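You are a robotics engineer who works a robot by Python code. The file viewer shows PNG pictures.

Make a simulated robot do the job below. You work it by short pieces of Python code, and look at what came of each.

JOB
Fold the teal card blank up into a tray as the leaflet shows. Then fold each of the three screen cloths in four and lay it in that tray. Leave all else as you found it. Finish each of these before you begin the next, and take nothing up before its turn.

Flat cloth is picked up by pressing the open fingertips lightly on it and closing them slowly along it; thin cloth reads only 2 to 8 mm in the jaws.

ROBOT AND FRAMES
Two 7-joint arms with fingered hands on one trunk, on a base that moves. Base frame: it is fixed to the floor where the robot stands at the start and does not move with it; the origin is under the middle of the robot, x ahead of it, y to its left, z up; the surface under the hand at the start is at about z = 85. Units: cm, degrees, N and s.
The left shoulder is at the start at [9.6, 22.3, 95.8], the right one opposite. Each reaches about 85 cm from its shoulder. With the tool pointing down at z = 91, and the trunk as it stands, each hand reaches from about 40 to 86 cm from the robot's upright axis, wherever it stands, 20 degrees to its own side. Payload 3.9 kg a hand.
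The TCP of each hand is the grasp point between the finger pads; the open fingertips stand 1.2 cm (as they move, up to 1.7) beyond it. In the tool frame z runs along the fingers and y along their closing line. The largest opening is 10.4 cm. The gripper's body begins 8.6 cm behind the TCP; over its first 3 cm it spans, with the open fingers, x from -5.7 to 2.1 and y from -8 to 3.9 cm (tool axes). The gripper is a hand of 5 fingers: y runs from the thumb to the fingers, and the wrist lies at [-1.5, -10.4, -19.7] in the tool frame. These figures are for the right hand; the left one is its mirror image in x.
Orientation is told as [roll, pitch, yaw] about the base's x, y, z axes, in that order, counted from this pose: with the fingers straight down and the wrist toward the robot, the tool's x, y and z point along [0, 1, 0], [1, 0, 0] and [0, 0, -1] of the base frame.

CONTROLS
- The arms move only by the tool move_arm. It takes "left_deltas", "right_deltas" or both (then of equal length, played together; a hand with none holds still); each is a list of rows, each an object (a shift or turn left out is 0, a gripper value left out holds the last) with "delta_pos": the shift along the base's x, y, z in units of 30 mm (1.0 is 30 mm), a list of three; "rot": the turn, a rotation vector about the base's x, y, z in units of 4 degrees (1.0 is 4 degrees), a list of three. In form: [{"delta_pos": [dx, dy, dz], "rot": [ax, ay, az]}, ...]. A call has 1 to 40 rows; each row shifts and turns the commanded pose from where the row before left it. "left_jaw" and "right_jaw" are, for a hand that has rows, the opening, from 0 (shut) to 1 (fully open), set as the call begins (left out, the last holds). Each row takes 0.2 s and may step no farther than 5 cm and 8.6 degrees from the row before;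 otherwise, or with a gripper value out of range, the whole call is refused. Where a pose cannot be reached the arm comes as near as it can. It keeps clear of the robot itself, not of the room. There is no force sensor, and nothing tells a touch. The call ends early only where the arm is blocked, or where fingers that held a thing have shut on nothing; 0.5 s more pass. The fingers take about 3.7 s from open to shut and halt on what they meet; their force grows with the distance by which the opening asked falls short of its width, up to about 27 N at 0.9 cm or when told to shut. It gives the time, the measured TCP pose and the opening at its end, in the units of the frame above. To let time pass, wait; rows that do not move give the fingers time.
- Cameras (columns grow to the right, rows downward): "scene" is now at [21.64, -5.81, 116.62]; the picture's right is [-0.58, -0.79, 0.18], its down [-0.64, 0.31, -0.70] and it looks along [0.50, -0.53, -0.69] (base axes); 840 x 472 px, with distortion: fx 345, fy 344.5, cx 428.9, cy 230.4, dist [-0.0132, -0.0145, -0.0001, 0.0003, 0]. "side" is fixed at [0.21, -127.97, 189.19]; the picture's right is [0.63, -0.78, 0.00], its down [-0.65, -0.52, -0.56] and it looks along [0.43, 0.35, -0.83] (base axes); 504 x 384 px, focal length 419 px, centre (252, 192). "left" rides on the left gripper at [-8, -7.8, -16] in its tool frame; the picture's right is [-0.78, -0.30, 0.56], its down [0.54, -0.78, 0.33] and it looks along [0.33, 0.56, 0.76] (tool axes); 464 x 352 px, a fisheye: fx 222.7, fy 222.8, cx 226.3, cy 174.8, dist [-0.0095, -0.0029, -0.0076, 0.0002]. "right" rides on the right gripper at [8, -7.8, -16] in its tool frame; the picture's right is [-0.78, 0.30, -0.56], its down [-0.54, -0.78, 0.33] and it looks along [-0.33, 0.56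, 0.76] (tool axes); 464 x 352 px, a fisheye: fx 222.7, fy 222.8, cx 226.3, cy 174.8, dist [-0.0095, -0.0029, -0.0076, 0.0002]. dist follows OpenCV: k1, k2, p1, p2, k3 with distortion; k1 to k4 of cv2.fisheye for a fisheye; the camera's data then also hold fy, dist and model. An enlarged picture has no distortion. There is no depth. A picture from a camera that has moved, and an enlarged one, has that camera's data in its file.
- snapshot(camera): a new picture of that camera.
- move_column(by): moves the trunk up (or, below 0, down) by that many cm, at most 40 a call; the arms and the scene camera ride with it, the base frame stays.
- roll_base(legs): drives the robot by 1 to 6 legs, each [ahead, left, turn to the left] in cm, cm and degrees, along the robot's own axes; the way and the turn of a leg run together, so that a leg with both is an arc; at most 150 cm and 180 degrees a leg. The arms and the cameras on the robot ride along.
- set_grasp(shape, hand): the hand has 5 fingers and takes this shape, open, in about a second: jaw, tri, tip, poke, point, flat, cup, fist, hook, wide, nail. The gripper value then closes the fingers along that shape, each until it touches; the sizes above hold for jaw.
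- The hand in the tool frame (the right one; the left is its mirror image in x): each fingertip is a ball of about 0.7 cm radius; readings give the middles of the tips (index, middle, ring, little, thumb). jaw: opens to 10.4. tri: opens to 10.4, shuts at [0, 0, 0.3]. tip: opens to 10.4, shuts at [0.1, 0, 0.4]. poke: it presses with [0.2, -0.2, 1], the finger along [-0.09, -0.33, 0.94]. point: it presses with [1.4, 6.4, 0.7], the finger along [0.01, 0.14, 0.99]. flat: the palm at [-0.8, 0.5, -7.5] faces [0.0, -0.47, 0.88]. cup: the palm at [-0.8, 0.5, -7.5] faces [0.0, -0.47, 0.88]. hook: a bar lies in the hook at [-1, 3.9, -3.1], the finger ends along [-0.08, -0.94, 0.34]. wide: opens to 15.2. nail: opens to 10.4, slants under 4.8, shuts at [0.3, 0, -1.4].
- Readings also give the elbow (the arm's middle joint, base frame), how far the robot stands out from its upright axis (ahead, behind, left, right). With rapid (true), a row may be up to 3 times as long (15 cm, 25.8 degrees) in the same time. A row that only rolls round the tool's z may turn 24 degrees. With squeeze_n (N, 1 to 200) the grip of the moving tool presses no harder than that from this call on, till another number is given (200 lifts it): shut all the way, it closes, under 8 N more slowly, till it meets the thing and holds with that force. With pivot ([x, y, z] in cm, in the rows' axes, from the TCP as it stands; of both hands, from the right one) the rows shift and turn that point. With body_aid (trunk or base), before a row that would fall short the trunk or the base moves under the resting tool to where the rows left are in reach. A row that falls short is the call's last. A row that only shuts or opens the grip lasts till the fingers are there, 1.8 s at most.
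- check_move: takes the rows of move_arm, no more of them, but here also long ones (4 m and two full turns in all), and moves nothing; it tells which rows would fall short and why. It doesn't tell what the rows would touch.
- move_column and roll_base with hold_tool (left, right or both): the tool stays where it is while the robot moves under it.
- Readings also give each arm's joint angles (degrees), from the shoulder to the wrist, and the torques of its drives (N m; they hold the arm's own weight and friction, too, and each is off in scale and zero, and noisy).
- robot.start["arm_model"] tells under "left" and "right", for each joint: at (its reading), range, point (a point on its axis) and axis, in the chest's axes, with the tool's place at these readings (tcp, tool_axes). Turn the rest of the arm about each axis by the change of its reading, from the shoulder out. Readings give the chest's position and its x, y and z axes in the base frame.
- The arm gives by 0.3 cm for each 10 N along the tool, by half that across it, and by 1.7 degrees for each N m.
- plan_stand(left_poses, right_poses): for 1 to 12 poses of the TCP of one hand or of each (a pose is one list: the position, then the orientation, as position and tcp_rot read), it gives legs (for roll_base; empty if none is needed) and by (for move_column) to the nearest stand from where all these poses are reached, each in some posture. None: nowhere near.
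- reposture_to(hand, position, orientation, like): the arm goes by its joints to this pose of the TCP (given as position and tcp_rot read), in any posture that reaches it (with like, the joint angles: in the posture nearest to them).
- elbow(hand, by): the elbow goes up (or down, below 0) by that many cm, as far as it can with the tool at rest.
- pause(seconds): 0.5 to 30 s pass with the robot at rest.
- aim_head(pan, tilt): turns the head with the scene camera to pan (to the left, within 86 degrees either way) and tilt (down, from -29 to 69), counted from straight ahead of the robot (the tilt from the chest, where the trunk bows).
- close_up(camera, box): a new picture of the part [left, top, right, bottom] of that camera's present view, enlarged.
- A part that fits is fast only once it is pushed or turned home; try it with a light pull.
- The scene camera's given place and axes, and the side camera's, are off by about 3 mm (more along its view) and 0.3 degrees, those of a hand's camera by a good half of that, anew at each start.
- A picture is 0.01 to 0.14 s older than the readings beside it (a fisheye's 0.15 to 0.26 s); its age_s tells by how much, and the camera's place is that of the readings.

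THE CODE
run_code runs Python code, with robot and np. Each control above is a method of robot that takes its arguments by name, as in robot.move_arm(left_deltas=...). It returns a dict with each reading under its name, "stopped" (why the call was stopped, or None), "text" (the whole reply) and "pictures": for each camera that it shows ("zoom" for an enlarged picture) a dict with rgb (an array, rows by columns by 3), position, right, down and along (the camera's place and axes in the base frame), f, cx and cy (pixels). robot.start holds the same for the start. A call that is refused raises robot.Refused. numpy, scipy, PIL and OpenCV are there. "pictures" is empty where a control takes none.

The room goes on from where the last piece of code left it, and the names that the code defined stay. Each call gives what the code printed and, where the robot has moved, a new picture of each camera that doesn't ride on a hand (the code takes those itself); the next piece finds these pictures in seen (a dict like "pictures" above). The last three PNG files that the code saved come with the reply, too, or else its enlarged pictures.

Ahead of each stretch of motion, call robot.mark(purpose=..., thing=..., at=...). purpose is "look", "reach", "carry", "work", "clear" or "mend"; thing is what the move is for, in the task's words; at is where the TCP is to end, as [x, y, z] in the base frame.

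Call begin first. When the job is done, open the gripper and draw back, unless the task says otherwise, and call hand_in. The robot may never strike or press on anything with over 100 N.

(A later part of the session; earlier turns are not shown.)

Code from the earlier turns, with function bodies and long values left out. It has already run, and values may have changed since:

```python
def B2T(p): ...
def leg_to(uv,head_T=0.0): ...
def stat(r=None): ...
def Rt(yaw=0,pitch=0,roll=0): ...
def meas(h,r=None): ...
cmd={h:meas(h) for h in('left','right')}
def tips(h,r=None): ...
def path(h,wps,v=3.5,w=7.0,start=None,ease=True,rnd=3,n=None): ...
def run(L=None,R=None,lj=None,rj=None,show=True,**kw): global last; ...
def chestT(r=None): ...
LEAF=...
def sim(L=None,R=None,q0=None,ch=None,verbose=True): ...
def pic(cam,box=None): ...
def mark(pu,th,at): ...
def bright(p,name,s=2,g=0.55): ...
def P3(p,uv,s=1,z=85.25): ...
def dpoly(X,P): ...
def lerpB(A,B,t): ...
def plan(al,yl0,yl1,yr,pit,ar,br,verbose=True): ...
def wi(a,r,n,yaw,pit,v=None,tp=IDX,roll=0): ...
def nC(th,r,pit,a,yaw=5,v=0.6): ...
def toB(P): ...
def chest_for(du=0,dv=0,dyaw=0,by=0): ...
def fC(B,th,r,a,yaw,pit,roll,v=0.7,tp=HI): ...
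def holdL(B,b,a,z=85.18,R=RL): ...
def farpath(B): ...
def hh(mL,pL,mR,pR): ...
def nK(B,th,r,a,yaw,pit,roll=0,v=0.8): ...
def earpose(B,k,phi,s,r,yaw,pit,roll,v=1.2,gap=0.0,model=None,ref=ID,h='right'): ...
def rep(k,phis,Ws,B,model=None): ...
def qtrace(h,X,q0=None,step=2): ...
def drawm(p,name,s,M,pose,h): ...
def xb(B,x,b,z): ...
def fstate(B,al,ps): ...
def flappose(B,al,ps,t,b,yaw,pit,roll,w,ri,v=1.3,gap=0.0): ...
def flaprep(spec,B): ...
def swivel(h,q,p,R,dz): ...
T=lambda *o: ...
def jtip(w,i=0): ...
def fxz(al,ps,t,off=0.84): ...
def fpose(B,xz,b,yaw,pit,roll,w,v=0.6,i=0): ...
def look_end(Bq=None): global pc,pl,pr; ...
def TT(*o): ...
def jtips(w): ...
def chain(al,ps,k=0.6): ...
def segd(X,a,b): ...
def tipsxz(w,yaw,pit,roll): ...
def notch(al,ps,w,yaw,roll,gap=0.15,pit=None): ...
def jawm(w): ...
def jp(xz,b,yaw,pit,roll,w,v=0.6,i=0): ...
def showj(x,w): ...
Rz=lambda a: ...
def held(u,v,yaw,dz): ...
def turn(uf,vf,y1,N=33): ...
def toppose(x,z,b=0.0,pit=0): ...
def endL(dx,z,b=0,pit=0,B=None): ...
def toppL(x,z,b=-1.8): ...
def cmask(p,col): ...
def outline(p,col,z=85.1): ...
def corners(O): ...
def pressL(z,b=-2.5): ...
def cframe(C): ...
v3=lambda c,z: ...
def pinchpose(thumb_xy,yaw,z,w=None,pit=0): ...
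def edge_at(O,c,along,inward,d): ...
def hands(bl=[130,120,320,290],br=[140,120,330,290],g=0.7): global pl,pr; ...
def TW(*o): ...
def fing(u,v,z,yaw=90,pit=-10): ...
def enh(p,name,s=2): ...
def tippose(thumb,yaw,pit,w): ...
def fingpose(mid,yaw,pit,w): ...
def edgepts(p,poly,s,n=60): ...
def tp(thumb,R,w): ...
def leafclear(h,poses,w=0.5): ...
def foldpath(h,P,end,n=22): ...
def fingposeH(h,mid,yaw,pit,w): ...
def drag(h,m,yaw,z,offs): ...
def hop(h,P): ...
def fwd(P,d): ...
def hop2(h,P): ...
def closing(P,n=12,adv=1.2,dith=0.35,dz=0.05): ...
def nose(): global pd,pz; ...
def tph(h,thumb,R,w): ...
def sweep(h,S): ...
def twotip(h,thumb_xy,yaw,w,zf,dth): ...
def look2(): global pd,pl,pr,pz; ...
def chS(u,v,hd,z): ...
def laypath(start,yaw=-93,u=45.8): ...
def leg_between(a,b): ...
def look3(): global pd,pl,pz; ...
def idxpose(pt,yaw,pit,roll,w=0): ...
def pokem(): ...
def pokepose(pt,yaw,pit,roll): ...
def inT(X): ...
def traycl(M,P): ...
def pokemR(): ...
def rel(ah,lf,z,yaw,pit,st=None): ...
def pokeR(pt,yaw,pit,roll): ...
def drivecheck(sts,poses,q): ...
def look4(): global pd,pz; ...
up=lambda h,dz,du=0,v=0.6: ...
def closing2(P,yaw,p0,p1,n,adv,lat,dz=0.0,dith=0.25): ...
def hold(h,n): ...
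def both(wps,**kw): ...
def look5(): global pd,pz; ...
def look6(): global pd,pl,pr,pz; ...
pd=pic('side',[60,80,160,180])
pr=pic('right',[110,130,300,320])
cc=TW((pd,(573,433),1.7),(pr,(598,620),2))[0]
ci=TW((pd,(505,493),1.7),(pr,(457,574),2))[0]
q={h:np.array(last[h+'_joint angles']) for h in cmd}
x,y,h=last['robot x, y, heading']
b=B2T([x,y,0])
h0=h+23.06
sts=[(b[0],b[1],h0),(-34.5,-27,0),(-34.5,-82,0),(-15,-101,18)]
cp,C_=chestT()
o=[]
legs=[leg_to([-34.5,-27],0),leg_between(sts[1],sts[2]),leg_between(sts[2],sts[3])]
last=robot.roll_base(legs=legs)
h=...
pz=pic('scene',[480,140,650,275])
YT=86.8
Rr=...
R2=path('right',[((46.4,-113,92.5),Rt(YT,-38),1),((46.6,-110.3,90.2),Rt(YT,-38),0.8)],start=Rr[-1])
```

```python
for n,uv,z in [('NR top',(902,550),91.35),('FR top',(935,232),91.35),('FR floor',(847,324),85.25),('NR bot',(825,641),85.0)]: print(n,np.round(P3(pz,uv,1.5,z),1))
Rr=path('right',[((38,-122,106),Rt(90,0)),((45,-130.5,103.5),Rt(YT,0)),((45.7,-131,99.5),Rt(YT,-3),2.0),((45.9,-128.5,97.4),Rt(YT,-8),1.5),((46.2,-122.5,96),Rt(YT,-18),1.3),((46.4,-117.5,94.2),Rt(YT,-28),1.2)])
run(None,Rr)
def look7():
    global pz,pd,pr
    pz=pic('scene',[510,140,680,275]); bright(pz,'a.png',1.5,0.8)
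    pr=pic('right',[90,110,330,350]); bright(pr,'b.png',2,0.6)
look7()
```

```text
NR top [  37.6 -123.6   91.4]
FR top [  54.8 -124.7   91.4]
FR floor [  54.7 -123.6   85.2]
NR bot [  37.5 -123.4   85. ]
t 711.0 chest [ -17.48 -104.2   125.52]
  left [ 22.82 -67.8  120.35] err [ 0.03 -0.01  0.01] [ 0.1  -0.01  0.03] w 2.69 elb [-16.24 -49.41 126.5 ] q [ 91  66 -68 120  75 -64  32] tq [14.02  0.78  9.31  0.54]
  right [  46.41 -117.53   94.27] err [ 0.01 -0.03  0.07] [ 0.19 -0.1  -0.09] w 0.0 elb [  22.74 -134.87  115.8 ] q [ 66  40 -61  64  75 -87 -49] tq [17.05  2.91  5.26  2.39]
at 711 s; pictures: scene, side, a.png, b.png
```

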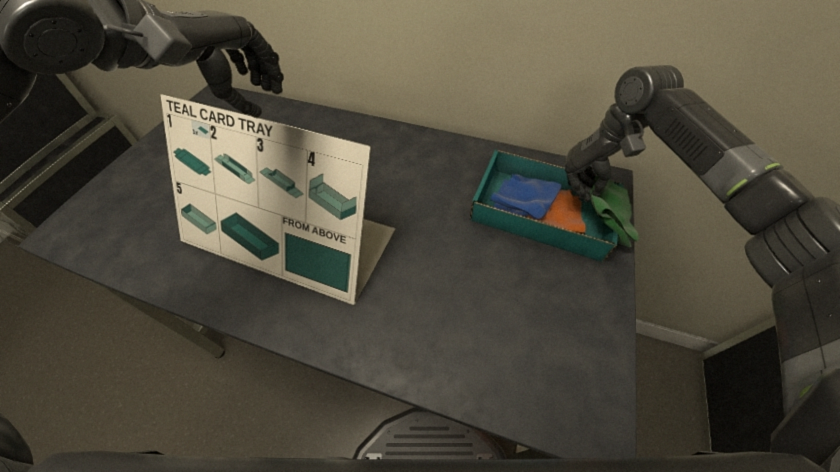

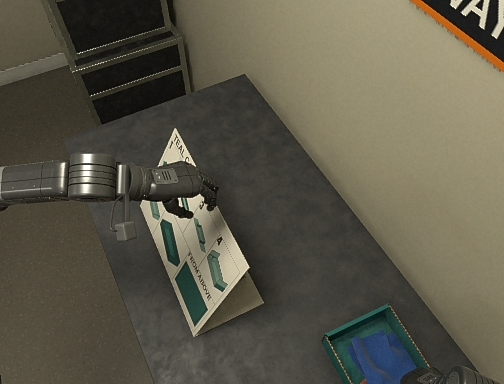

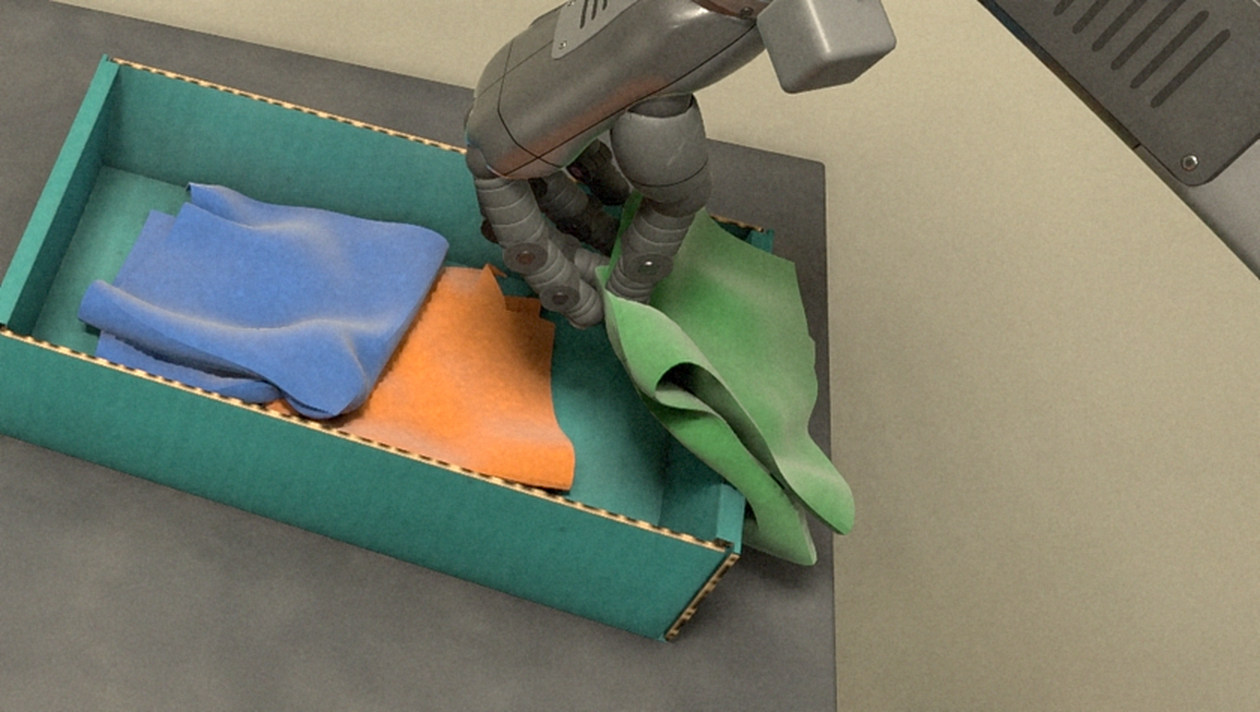

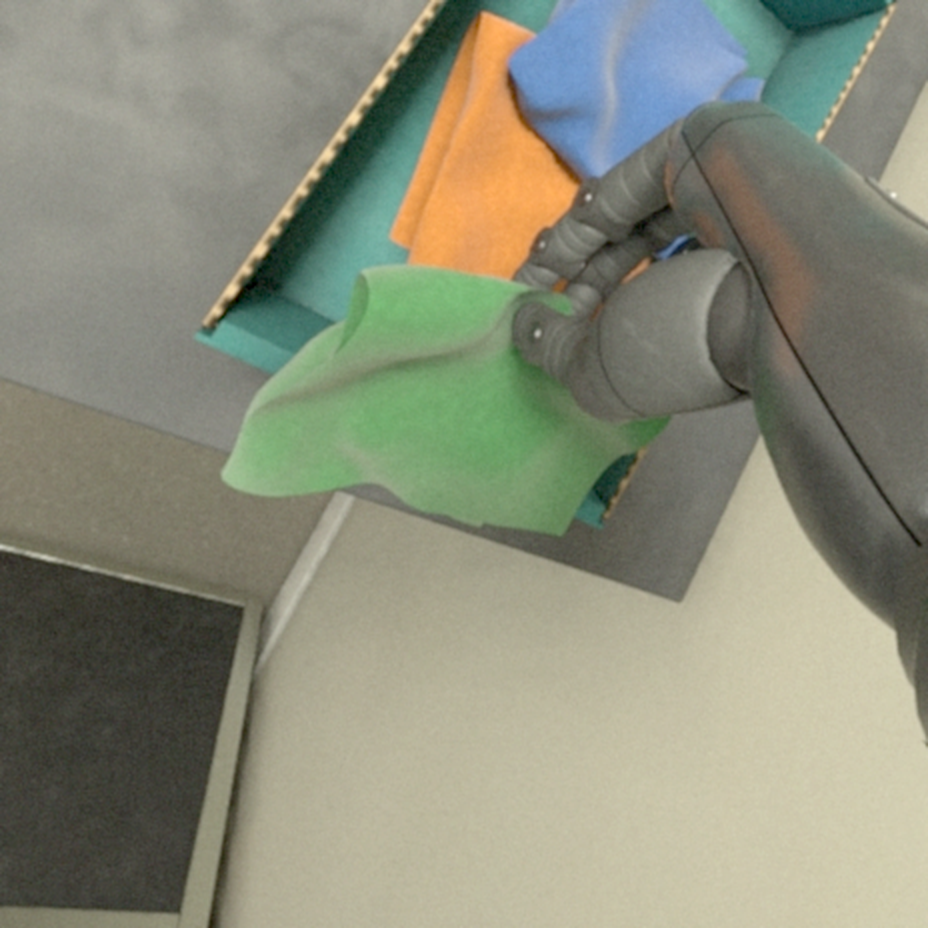

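```python
for n,a,b_ in [('nose tail',(848,532),(222,475)),('far corner',(795,262),(562,535)),('centre',(680,363),(362,270)),('fold far',(635,197),(668,420))]:
    X,r=TW((pz,a,1.5),(pr,b_,2)); print(n,X,r,np.round(np.linalg.norm(X-meas('right')[0]),1))
print('lower nose tail',P3(pz,(815,563),1.5,89.5))
```

```text
nose tail [  40.23 -127.65   90.77] [0.05 0.05] 12.4
far corner [  53.26 -125.49   91.43] [0. 0.] 10.9
centre [  39.95 -118.7    97.61] [0.22 0.22] 7.4
fold far [  56.78 -119.56   89.94] [0.03 0.03] 11.4
lower nose tail [  39.43 -127.     89.5 ]
at 711 s; pictures: none, as the robot has not moved
```

```python
Rr=path('right',[((46.7,-113.2,92.6),Rt(YT,-44),1),((46.9,-110.6,90.6),Rt(YT,-44),0.8)],w=5)
sim(None,Rr)
run(None,Rr)
look7()
```

```text
11 rows {'right -ikerr': (-0.0, 10, ''), 'right elbowbend': (41.8, 10, ''), 'right limit': (23.6, 5, 6), 'right leaflet': (24.1, 10, 'cam'), 'right wall': (14.8, 10, 'wrist'), 'right table': (9.6, 10, 'palm'), 'arms': (33.6, 0, ('upper', 'upper'))}
   right end q [ 71  18 -71  42  64 -89 -46] elbow [  24.56 -122.39  115.78]
t 713.8 chest [ -17.48 -104.14  125.52]
  left [ 22.79 -67.75 120.35] err [-0.01  0.04  0.01] [0. 0. 0.] w 2.69 elb [-16.34 -49.45 126.5 ] q [ 91  66 -68 120  75 -64  32] tq [14.51  0.49  8.73  0.74]
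  right [  46.86 -110.54   90.65] err [-0.04  0.06  0.05] [-0.11 -0.14 -0.  ] w 0.0 elb [  24.56 -122.79  115.6 ] q [ 71  19 -71  43  63 -90 -46] tq [19.57  0.9   3.65  1.95]
at 714 s; pictures: scene, side, a.png, b.png
```

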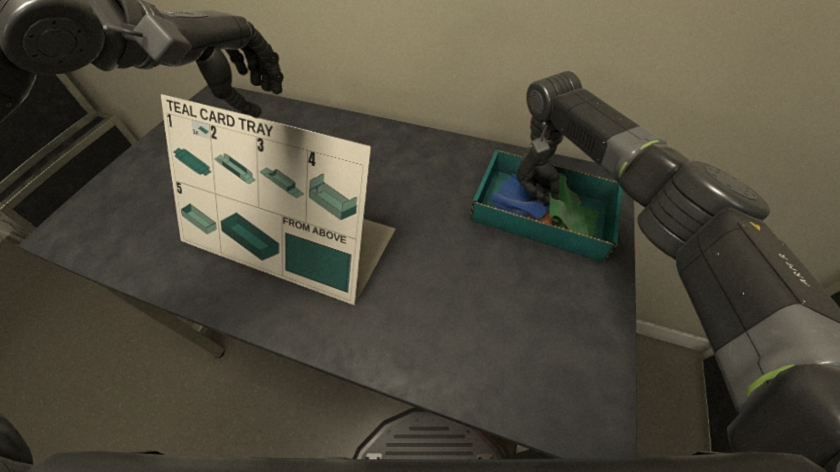

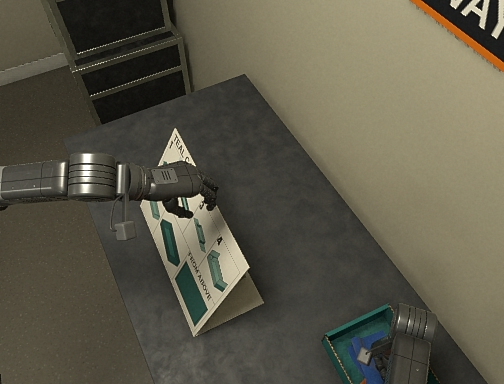

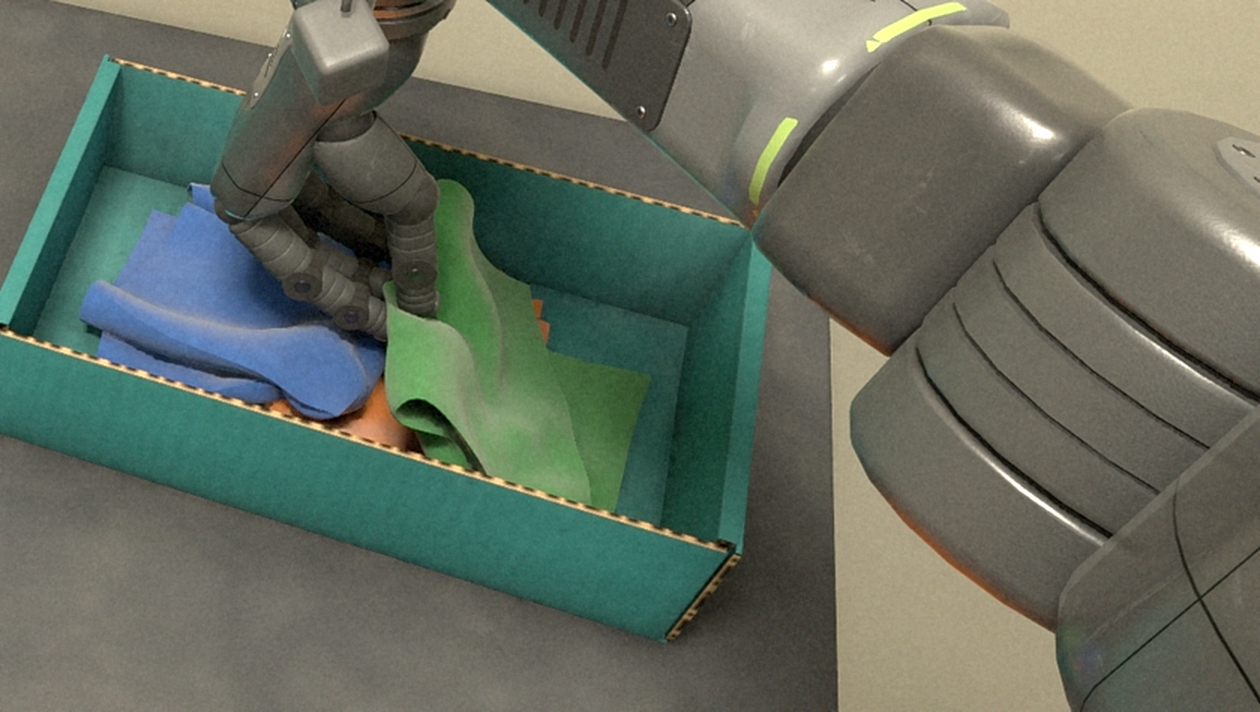

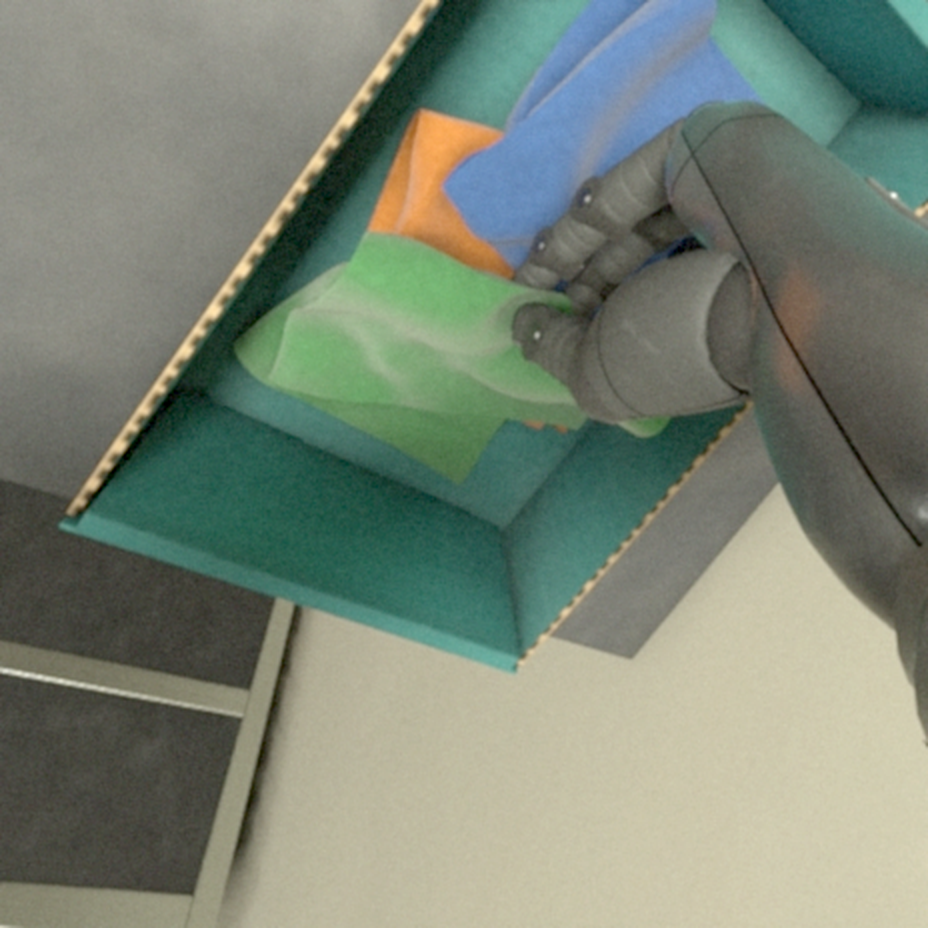

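```python
tcp=meas('right')[0]
for n,a,b_ in [('flat corner',(649,377),(460,484)),('notch',(550,351),(503,421)),('top far',(529,287),(585,420)),('centre',(397,412),(365,233)),('fold far',(455,181),(655,435))]:
    X,r=TW((pz,a,1.5),(pr,b_,2)); print(n,X,r,np.round(np.linalg.norm(X-tcp),1))
print('nose tail',P3(pr,(233,348),2,85.5),'top nose tail',P3(pr,(272,380),2,86))
p1=pic('right',[140,210,280,310]); bright(p1,'b.png',3,0.5)
p2=pic('scene',[540,165,615,245]); bright(p2,'a.png',2.2,0.55)
```

```text
flat corner [  50.8  -122.02   85.57] [0.06 0.06] 13.2
notch [  50.41 -117.69   86.12] [0.06 0.06] 9.2
top far [  54.83 -116.65   85.1 ] [0.12 0.12] 11.5
centre [  40.35 -110.85   91.1 ] [0.01 0.01] 6.5
fold far [  50.81 -111.19   94.  ] [0.08 0.08] 5.2
nose tail [  38.76 -119.99   85.5 ] top nose tail [  40.72 -120.32   86.  ]
at 714 s; pictures: b.png, a.png
```

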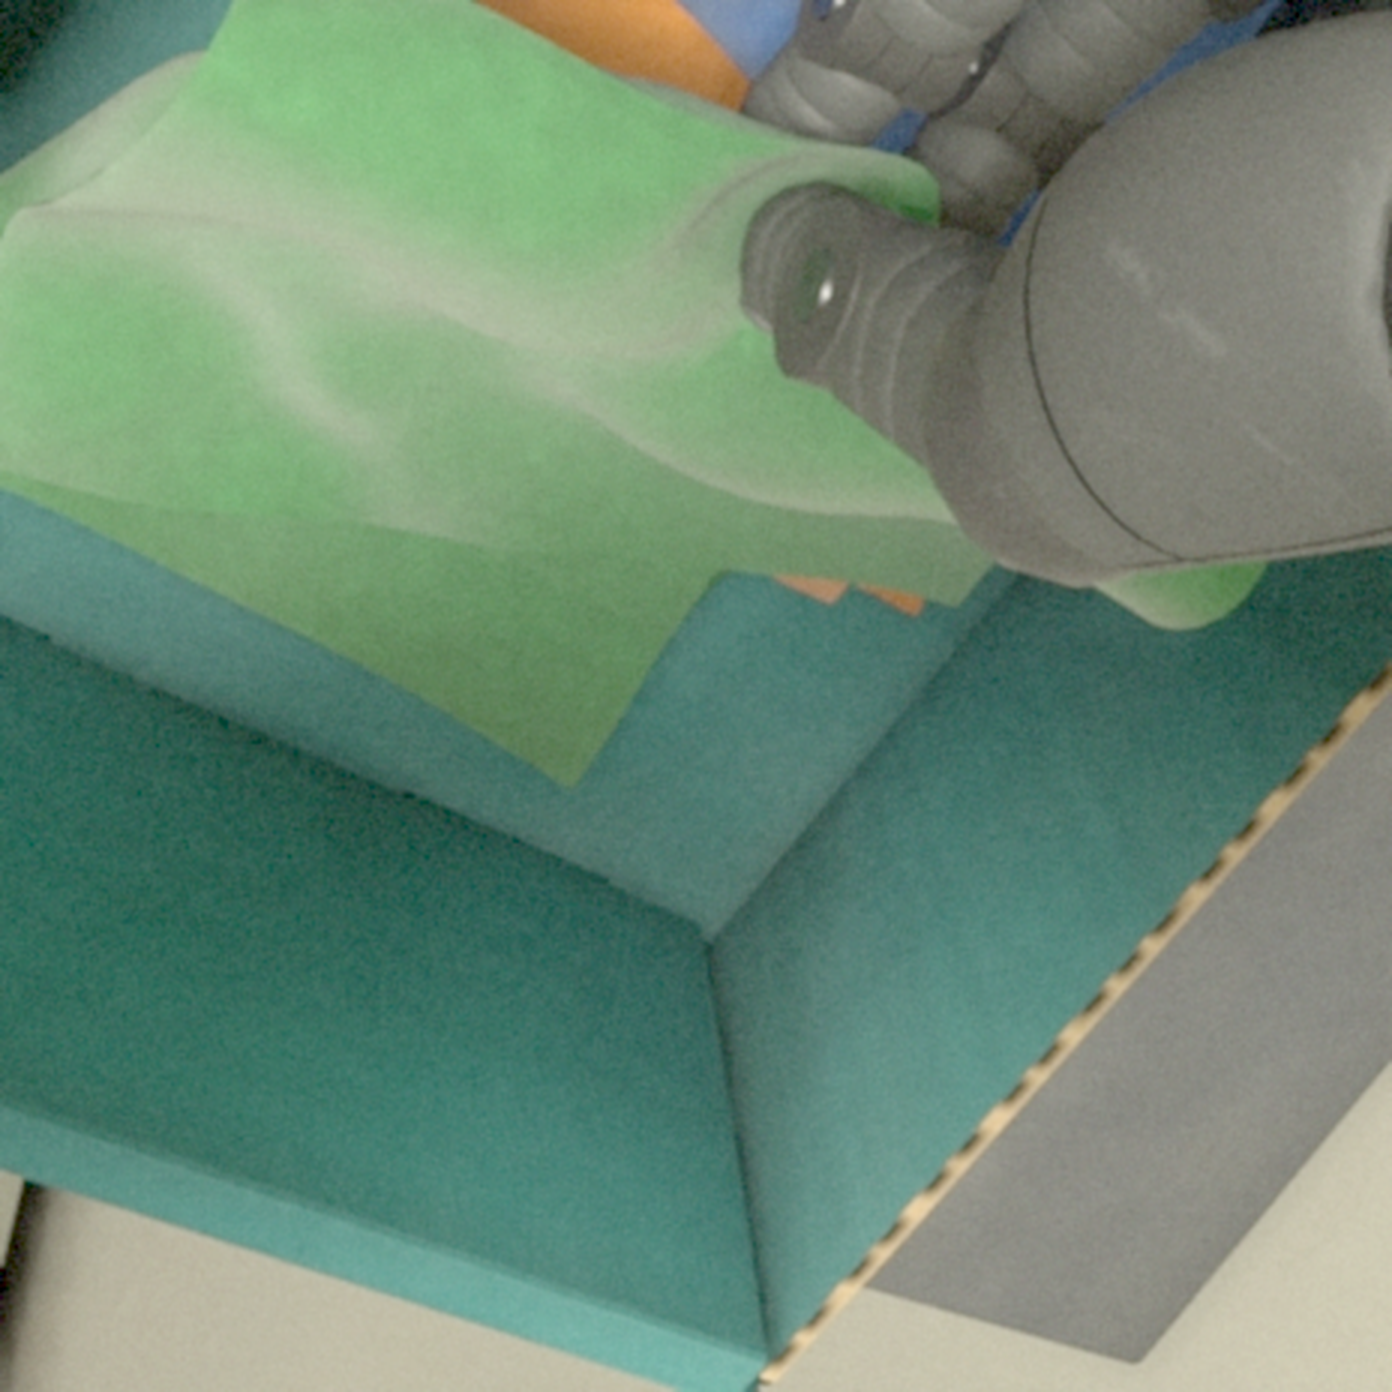

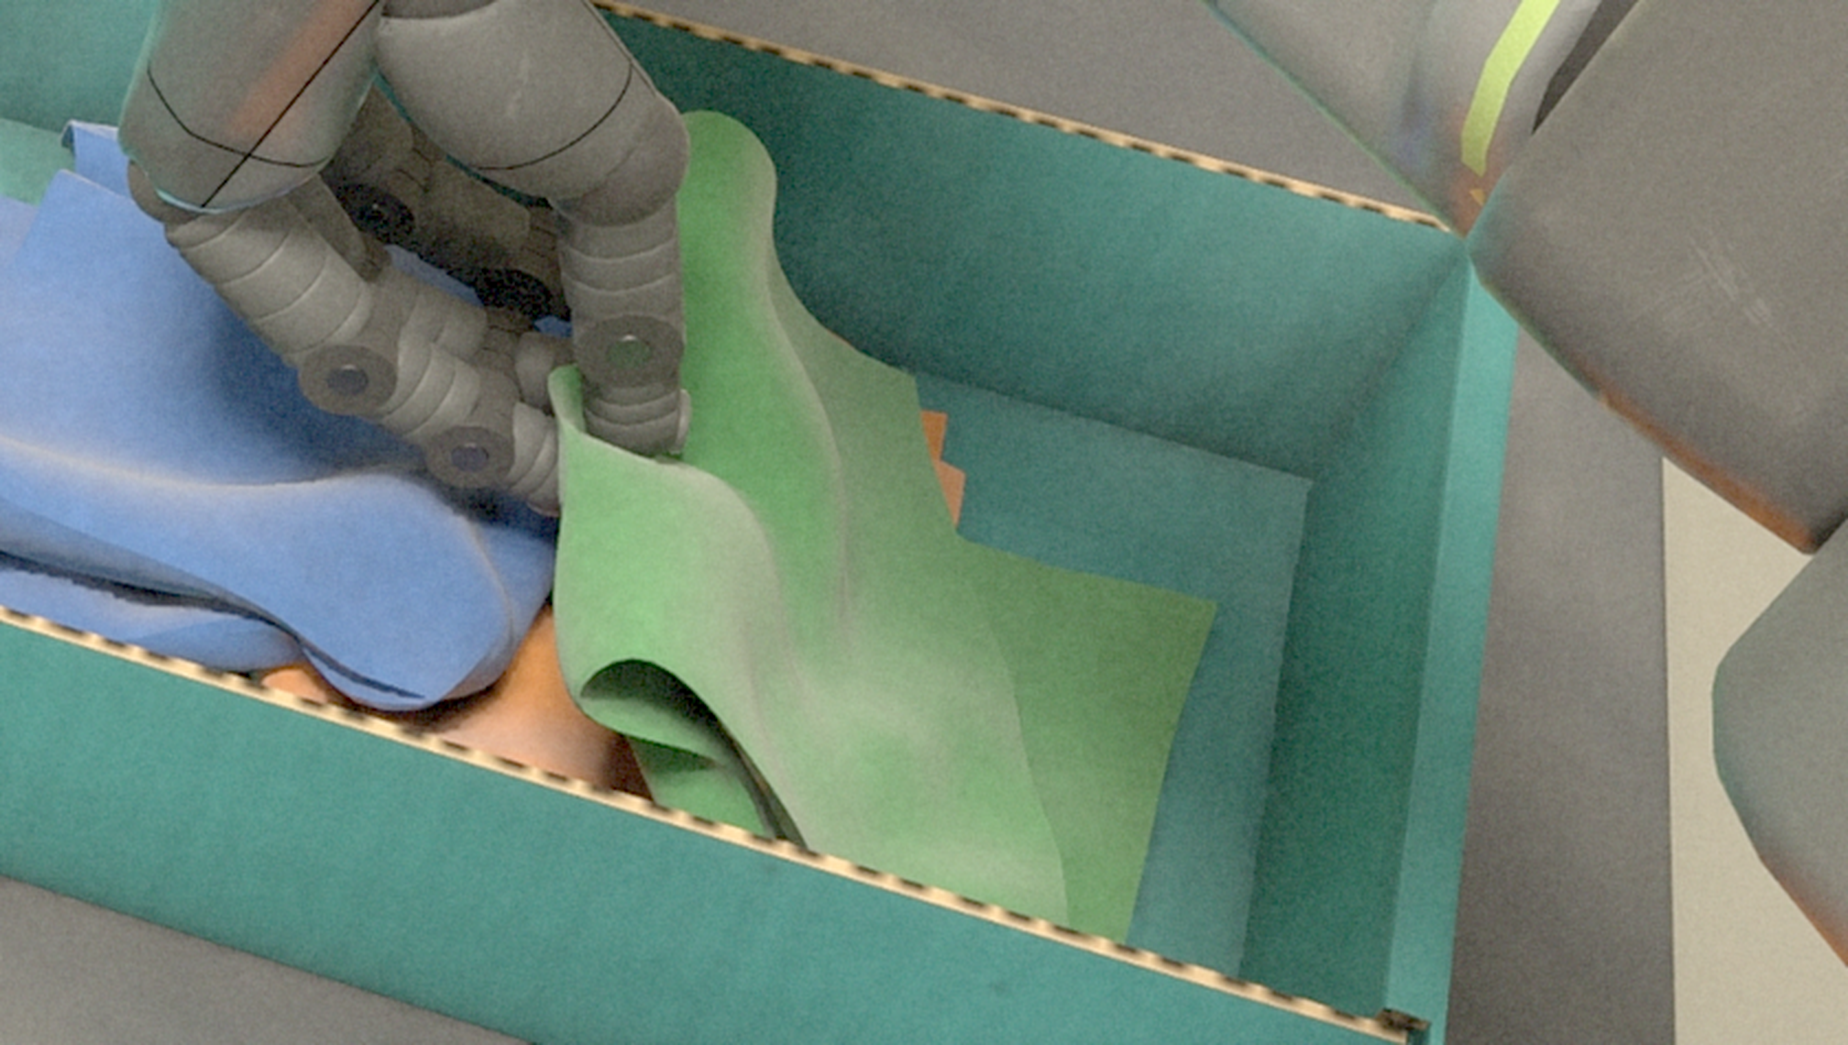

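```python
print('outer corner',TW((p2,(914,373),2.2),(p1,(960,604),3)),'flat',TW((p2,(1217,602),2.2),(p1,(574,790),3)))
Rr=path('right',[((47.2,-111.2,91.6),Rt(YT-4,-44),0.5),((47.9,-112.9,91.3),Rt(YT-16,-44),0.6)],w=3.5)
def jawR(w): return jawm(w)
print([min(traycl(jawm(0.2),P)[k] for P in Rr) for k in ('left','far','near','right')])
sim(None,Rr)
run(None,Rr)
p1=pic('right',[120,190,290,330]); bright(p1,'b.png',2.4,0.5)
p2=pic('scene',[530,160,620,250]); bright(p2,'a.png',2.0,0.55)
```

```text
outer corner (array([  53.81, -116.42,   86.4 ]), array([0.01, 0.01])) flat (array([  50.93, -122.11,   85.53]), array([0.06, 0.06]))
[(6.2, 'midP'), (1.3, 'litP'), (7.4, 'idxP'), (8.5, 'th')]
8 rows {'right -ikerr': (-0.0, 7, ''), 'right elbowbend': (32.1, 7, ''), 'right limit': (24.9, 3, 6), 'right leaflet': (24.1, 0, 'cam'), 'right wall': (12.1, 7, 'wrist'), 'right table': (9.7, 0, 'palm'), 'arms': (33.6, 0, ('upper', 'upper'))}
   right end q [ 73  17 -69  32  64 -89 -39] elbow [  24.8  -121.62  116.71]
t 716.0 chest [ -17.47 -104.15  125.52]
  left [ 22.79 -67.76 120.35] err [-0.    0.03  0.01] [0. 0. 0.] w 2.69 elb [-16.34 -49.45 126.5 ] q [ 91  66 -68 120  75 -64  32] tq [14.36  0.14  9.08  0.39]
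  right [  47.87 -112.87   91.27] err [-0.03  0.03 -0.03] [-0.21 -0.    0.03] w 0.0 elb [  24.78 -122.04  116.6 ] q [ 72  18 -68  33  63 -90 -38] tq [19.87  0.69  2.96  2.13]
at 716 s; pictures: scene, side, b.png, a.png
```

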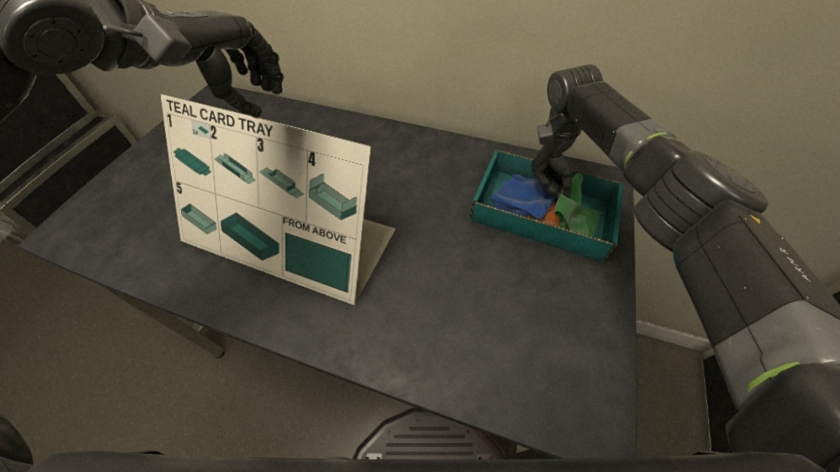

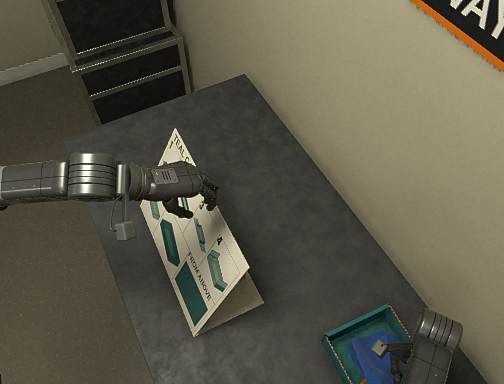

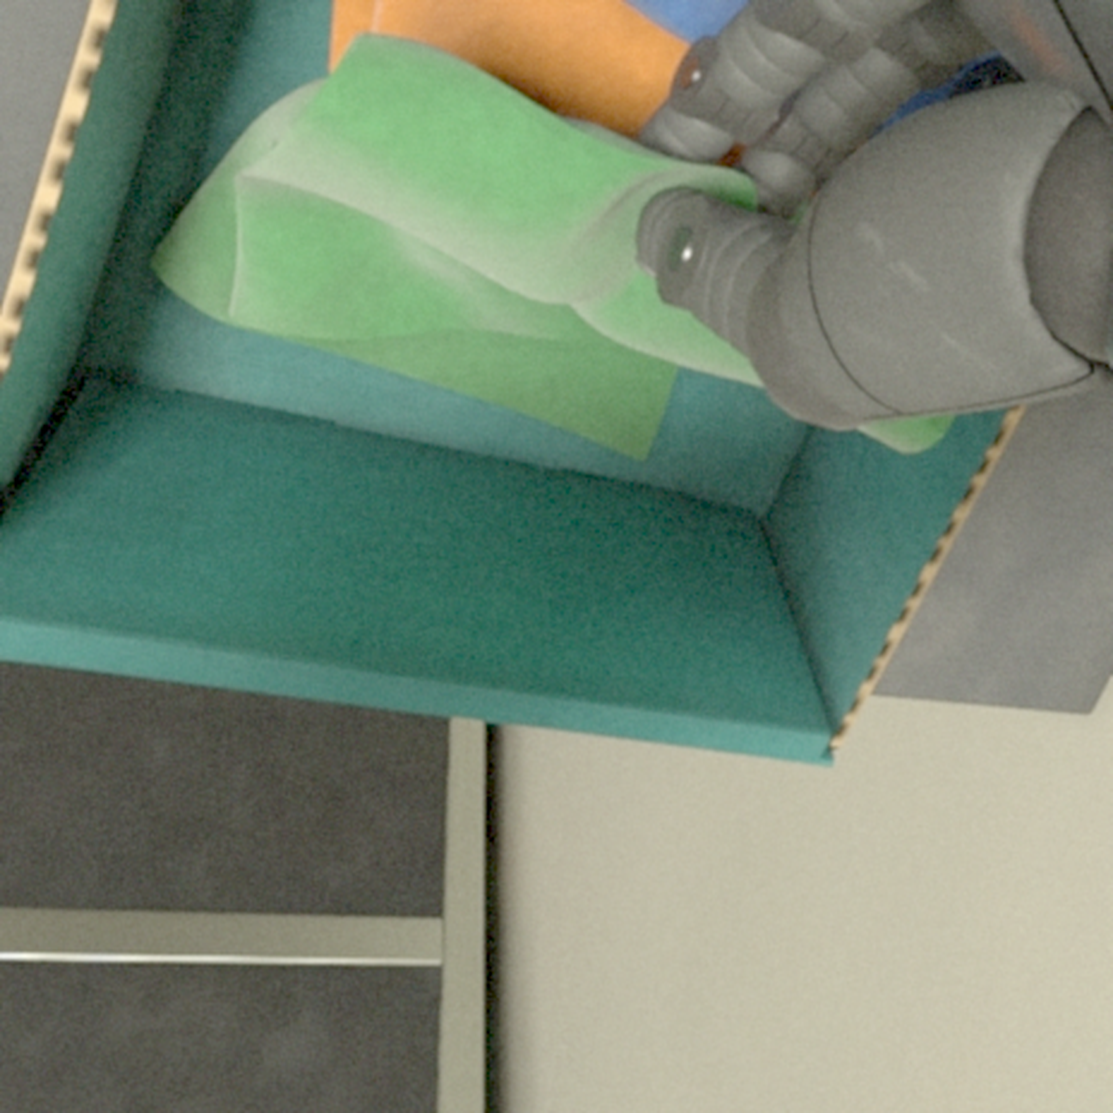

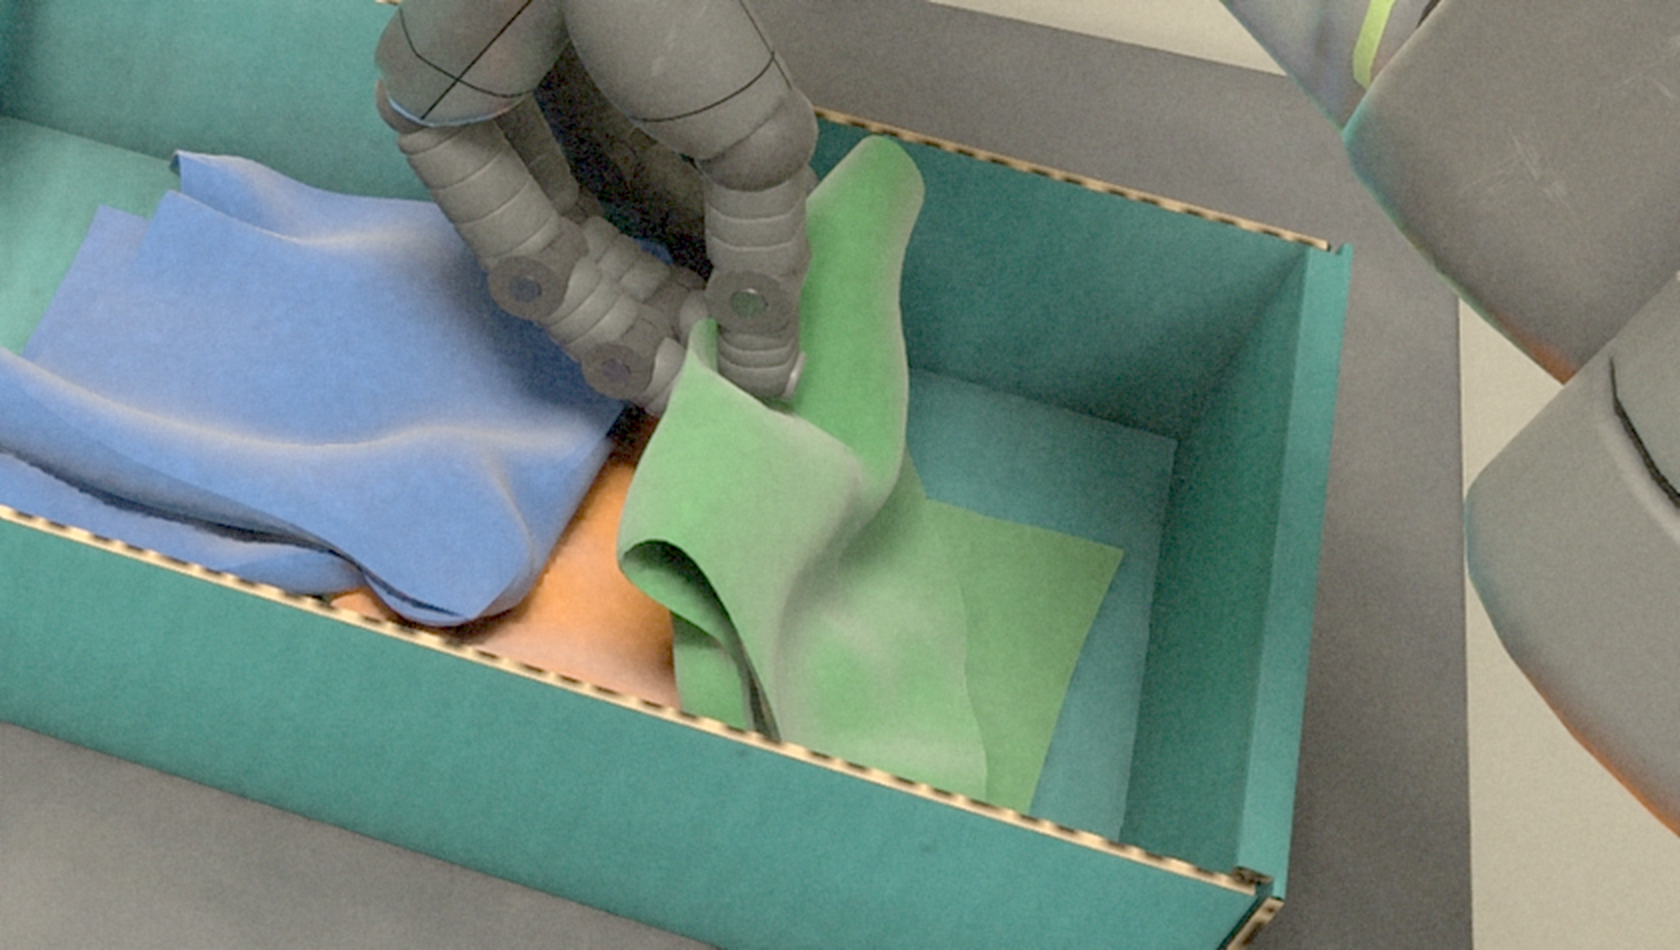

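```python
import inspect
look7()
stat()
```

```text
t 716.0 stopped None base [ -14.87 -103.06] 18.9 chest [ -17.47 -104.15  125.52]
  left [ 22.79 -67.76 120.35] [  0.   -14.9   -6.14] w 2.69 jaw elbow [-16.34 -49.45 126.5 ] q [ 91.1  66.3 -68.5 119.6  75.3 -64.   32.3]
  right [  47.87 -112.87   91.27] [-0.1  44.2  70.76] w 0.0 jaw elbow [  24.78 -122.04  116.6 ] q [ 72.4  17.5 -68.4  33.2  63.  -89.9 -38.3]
at 716 s; pictures: a.png, b.png
```

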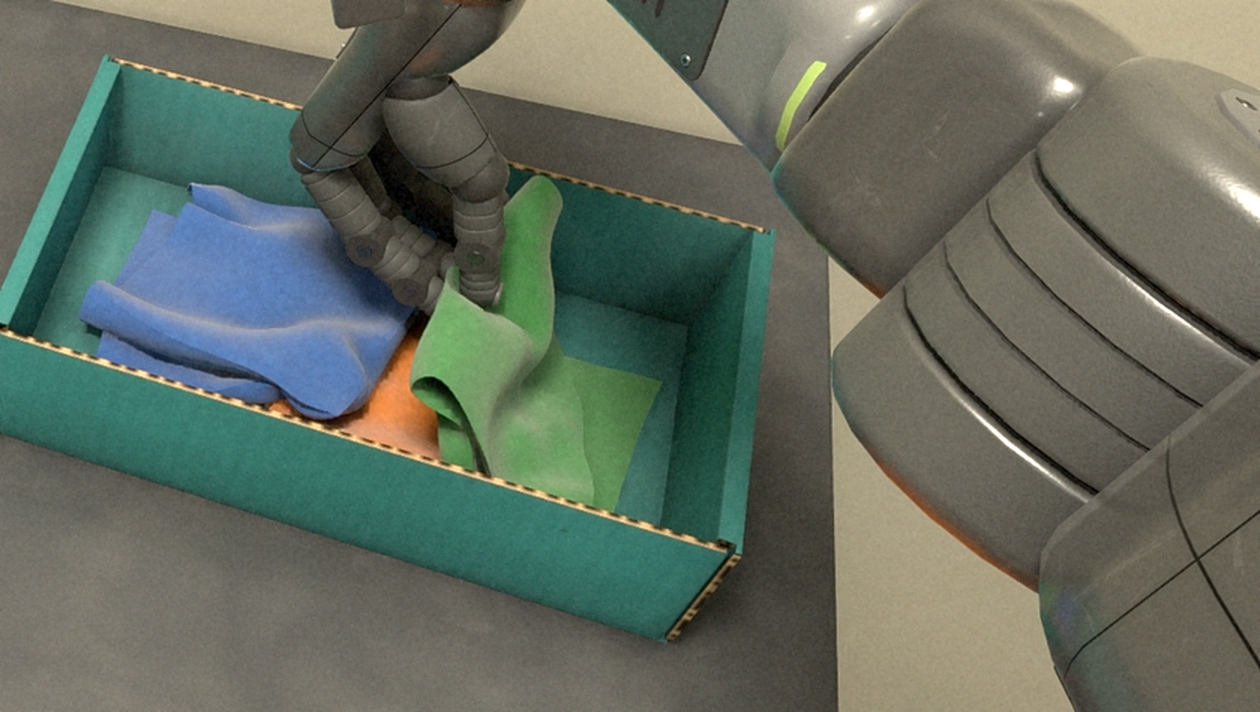

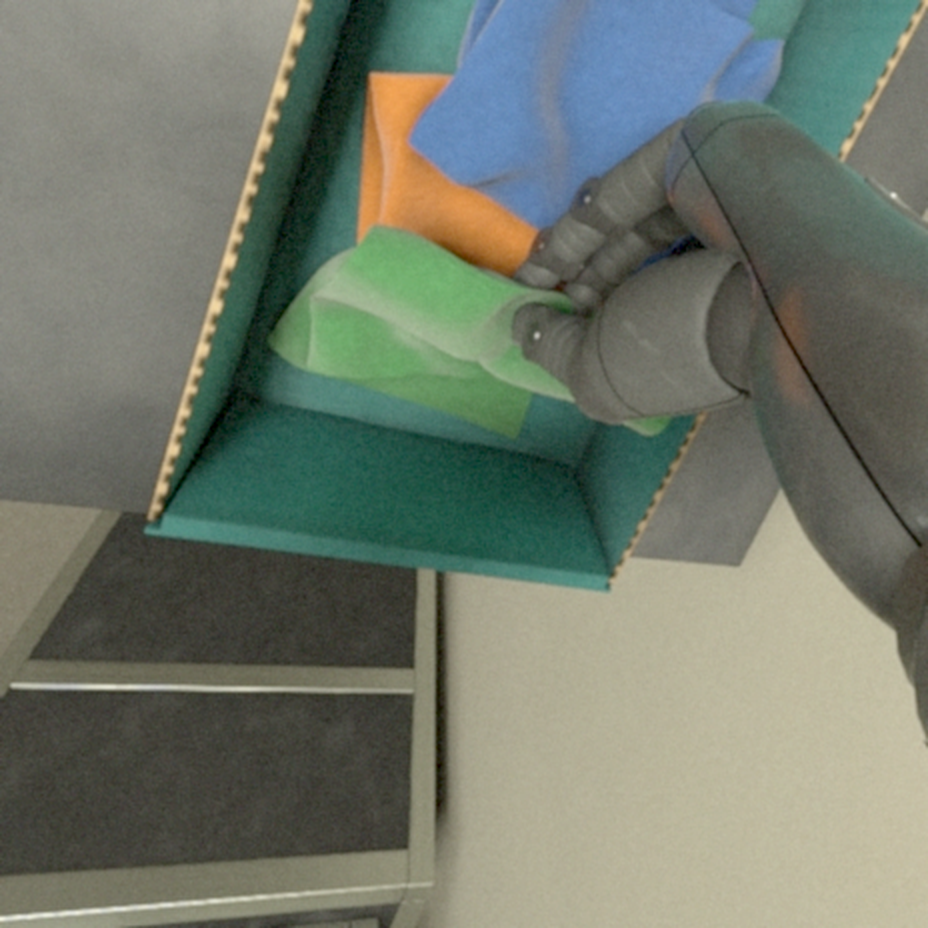

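```python
pz=pic('scene',[530,160,620,250]); bright(pz,'a.png',2,0.8)
print(pz['rgb'].shape)
pr=pic('right',[150,150,280,240]); bright(pr,'b.png',2.5,0.6)
print(pr['rgb'].shape)
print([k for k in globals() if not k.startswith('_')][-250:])
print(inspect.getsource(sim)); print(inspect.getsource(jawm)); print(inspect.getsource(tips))
```

```text
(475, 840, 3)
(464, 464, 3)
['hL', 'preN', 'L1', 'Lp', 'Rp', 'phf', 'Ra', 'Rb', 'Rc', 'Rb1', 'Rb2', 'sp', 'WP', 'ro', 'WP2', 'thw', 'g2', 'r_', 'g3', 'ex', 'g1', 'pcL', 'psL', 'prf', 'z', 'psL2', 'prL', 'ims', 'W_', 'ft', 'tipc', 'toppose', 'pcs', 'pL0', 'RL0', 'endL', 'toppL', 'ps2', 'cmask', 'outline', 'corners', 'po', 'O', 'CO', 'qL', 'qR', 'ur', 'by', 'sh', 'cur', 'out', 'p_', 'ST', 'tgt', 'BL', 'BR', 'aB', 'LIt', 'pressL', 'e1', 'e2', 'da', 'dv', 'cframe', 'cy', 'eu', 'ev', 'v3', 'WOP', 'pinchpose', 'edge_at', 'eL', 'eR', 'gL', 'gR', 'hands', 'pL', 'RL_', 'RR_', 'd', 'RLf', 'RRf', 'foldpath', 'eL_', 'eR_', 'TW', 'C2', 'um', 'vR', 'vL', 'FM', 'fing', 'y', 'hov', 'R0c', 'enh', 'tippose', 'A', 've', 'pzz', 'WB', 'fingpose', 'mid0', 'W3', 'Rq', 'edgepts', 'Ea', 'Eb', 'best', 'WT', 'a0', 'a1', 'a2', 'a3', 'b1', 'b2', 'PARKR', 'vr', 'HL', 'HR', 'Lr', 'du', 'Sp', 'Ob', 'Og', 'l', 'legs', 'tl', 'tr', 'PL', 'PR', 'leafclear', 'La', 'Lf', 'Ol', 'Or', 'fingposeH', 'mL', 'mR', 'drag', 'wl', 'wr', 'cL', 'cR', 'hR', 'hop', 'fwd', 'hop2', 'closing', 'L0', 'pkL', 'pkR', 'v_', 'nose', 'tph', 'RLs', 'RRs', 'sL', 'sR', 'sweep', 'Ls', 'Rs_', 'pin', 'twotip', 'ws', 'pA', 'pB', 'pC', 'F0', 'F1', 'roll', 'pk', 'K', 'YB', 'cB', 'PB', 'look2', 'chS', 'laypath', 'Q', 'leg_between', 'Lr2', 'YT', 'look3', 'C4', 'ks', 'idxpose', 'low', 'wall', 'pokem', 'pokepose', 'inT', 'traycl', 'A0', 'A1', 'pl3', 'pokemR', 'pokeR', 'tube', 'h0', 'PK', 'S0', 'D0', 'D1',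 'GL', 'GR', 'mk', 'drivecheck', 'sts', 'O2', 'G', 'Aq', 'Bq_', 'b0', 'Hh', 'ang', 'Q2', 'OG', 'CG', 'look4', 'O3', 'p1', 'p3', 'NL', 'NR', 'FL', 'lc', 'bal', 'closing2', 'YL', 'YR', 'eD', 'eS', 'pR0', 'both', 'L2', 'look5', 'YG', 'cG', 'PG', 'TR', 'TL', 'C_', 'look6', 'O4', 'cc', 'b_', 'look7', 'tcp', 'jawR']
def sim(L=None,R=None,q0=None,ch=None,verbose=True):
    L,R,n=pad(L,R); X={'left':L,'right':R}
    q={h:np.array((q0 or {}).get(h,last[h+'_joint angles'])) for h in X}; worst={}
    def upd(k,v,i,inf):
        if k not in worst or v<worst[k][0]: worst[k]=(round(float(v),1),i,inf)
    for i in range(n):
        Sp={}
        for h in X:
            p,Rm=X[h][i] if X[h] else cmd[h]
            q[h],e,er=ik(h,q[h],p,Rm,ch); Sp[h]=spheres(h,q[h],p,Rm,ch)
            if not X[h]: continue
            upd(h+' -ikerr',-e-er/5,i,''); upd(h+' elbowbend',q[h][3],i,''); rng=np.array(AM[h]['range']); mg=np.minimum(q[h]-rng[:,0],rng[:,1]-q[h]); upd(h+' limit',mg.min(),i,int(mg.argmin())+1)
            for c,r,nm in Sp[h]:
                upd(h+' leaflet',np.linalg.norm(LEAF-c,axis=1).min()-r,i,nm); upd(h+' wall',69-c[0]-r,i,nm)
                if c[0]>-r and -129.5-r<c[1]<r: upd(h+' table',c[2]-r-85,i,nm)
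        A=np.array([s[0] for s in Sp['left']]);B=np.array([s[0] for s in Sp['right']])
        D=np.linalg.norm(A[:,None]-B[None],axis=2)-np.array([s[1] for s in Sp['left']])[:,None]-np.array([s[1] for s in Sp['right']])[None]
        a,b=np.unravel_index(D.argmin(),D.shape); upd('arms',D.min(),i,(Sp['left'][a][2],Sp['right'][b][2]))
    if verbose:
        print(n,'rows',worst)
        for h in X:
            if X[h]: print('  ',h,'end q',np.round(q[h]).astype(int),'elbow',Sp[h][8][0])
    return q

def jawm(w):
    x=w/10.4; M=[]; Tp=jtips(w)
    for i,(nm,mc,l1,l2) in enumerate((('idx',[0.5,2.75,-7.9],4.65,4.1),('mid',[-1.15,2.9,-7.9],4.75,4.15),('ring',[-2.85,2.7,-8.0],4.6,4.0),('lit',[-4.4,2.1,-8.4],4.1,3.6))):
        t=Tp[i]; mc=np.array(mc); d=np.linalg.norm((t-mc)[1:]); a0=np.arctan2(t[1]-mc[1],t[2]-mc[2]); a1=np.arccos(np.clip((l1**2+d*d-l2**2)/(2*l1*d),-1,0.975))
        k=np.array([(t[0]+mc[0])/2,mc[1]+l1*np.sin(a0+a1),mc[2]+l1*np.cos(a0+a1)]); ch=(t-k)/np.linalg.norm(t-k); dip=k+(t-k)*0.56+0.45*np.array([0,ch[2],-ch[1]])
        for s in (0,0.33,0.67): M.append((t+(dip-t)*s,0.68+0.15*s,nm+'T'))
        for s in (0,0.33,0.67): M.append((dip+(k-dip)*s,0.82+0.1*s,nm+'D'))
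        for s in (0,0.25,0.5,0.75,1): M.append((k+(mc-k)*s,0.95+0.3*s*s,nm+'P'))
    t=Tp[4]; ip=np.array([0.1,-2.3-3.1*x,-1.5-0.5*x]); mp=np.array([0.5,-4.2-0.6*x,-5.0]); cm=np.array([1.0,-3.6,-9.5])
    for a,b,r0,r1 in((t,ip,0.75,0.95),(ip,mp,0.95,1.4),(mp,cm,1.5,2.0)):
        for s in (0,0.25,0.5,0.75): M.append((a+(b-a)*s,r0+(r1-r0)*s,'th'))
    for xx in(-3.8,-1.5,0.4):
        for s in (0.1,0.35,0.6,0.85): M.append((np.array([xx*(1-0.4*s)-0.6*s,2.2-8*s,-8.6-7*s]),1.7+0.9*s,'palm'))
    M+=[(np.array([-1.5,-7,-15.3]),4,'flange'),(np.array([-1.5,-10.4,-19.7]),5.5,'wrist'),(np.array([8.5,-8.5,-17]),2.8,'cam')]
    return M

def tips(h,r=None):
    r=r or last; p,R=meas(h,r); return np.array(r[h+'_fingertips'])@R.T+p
at 716 s; pictures: a.png, b.png
```

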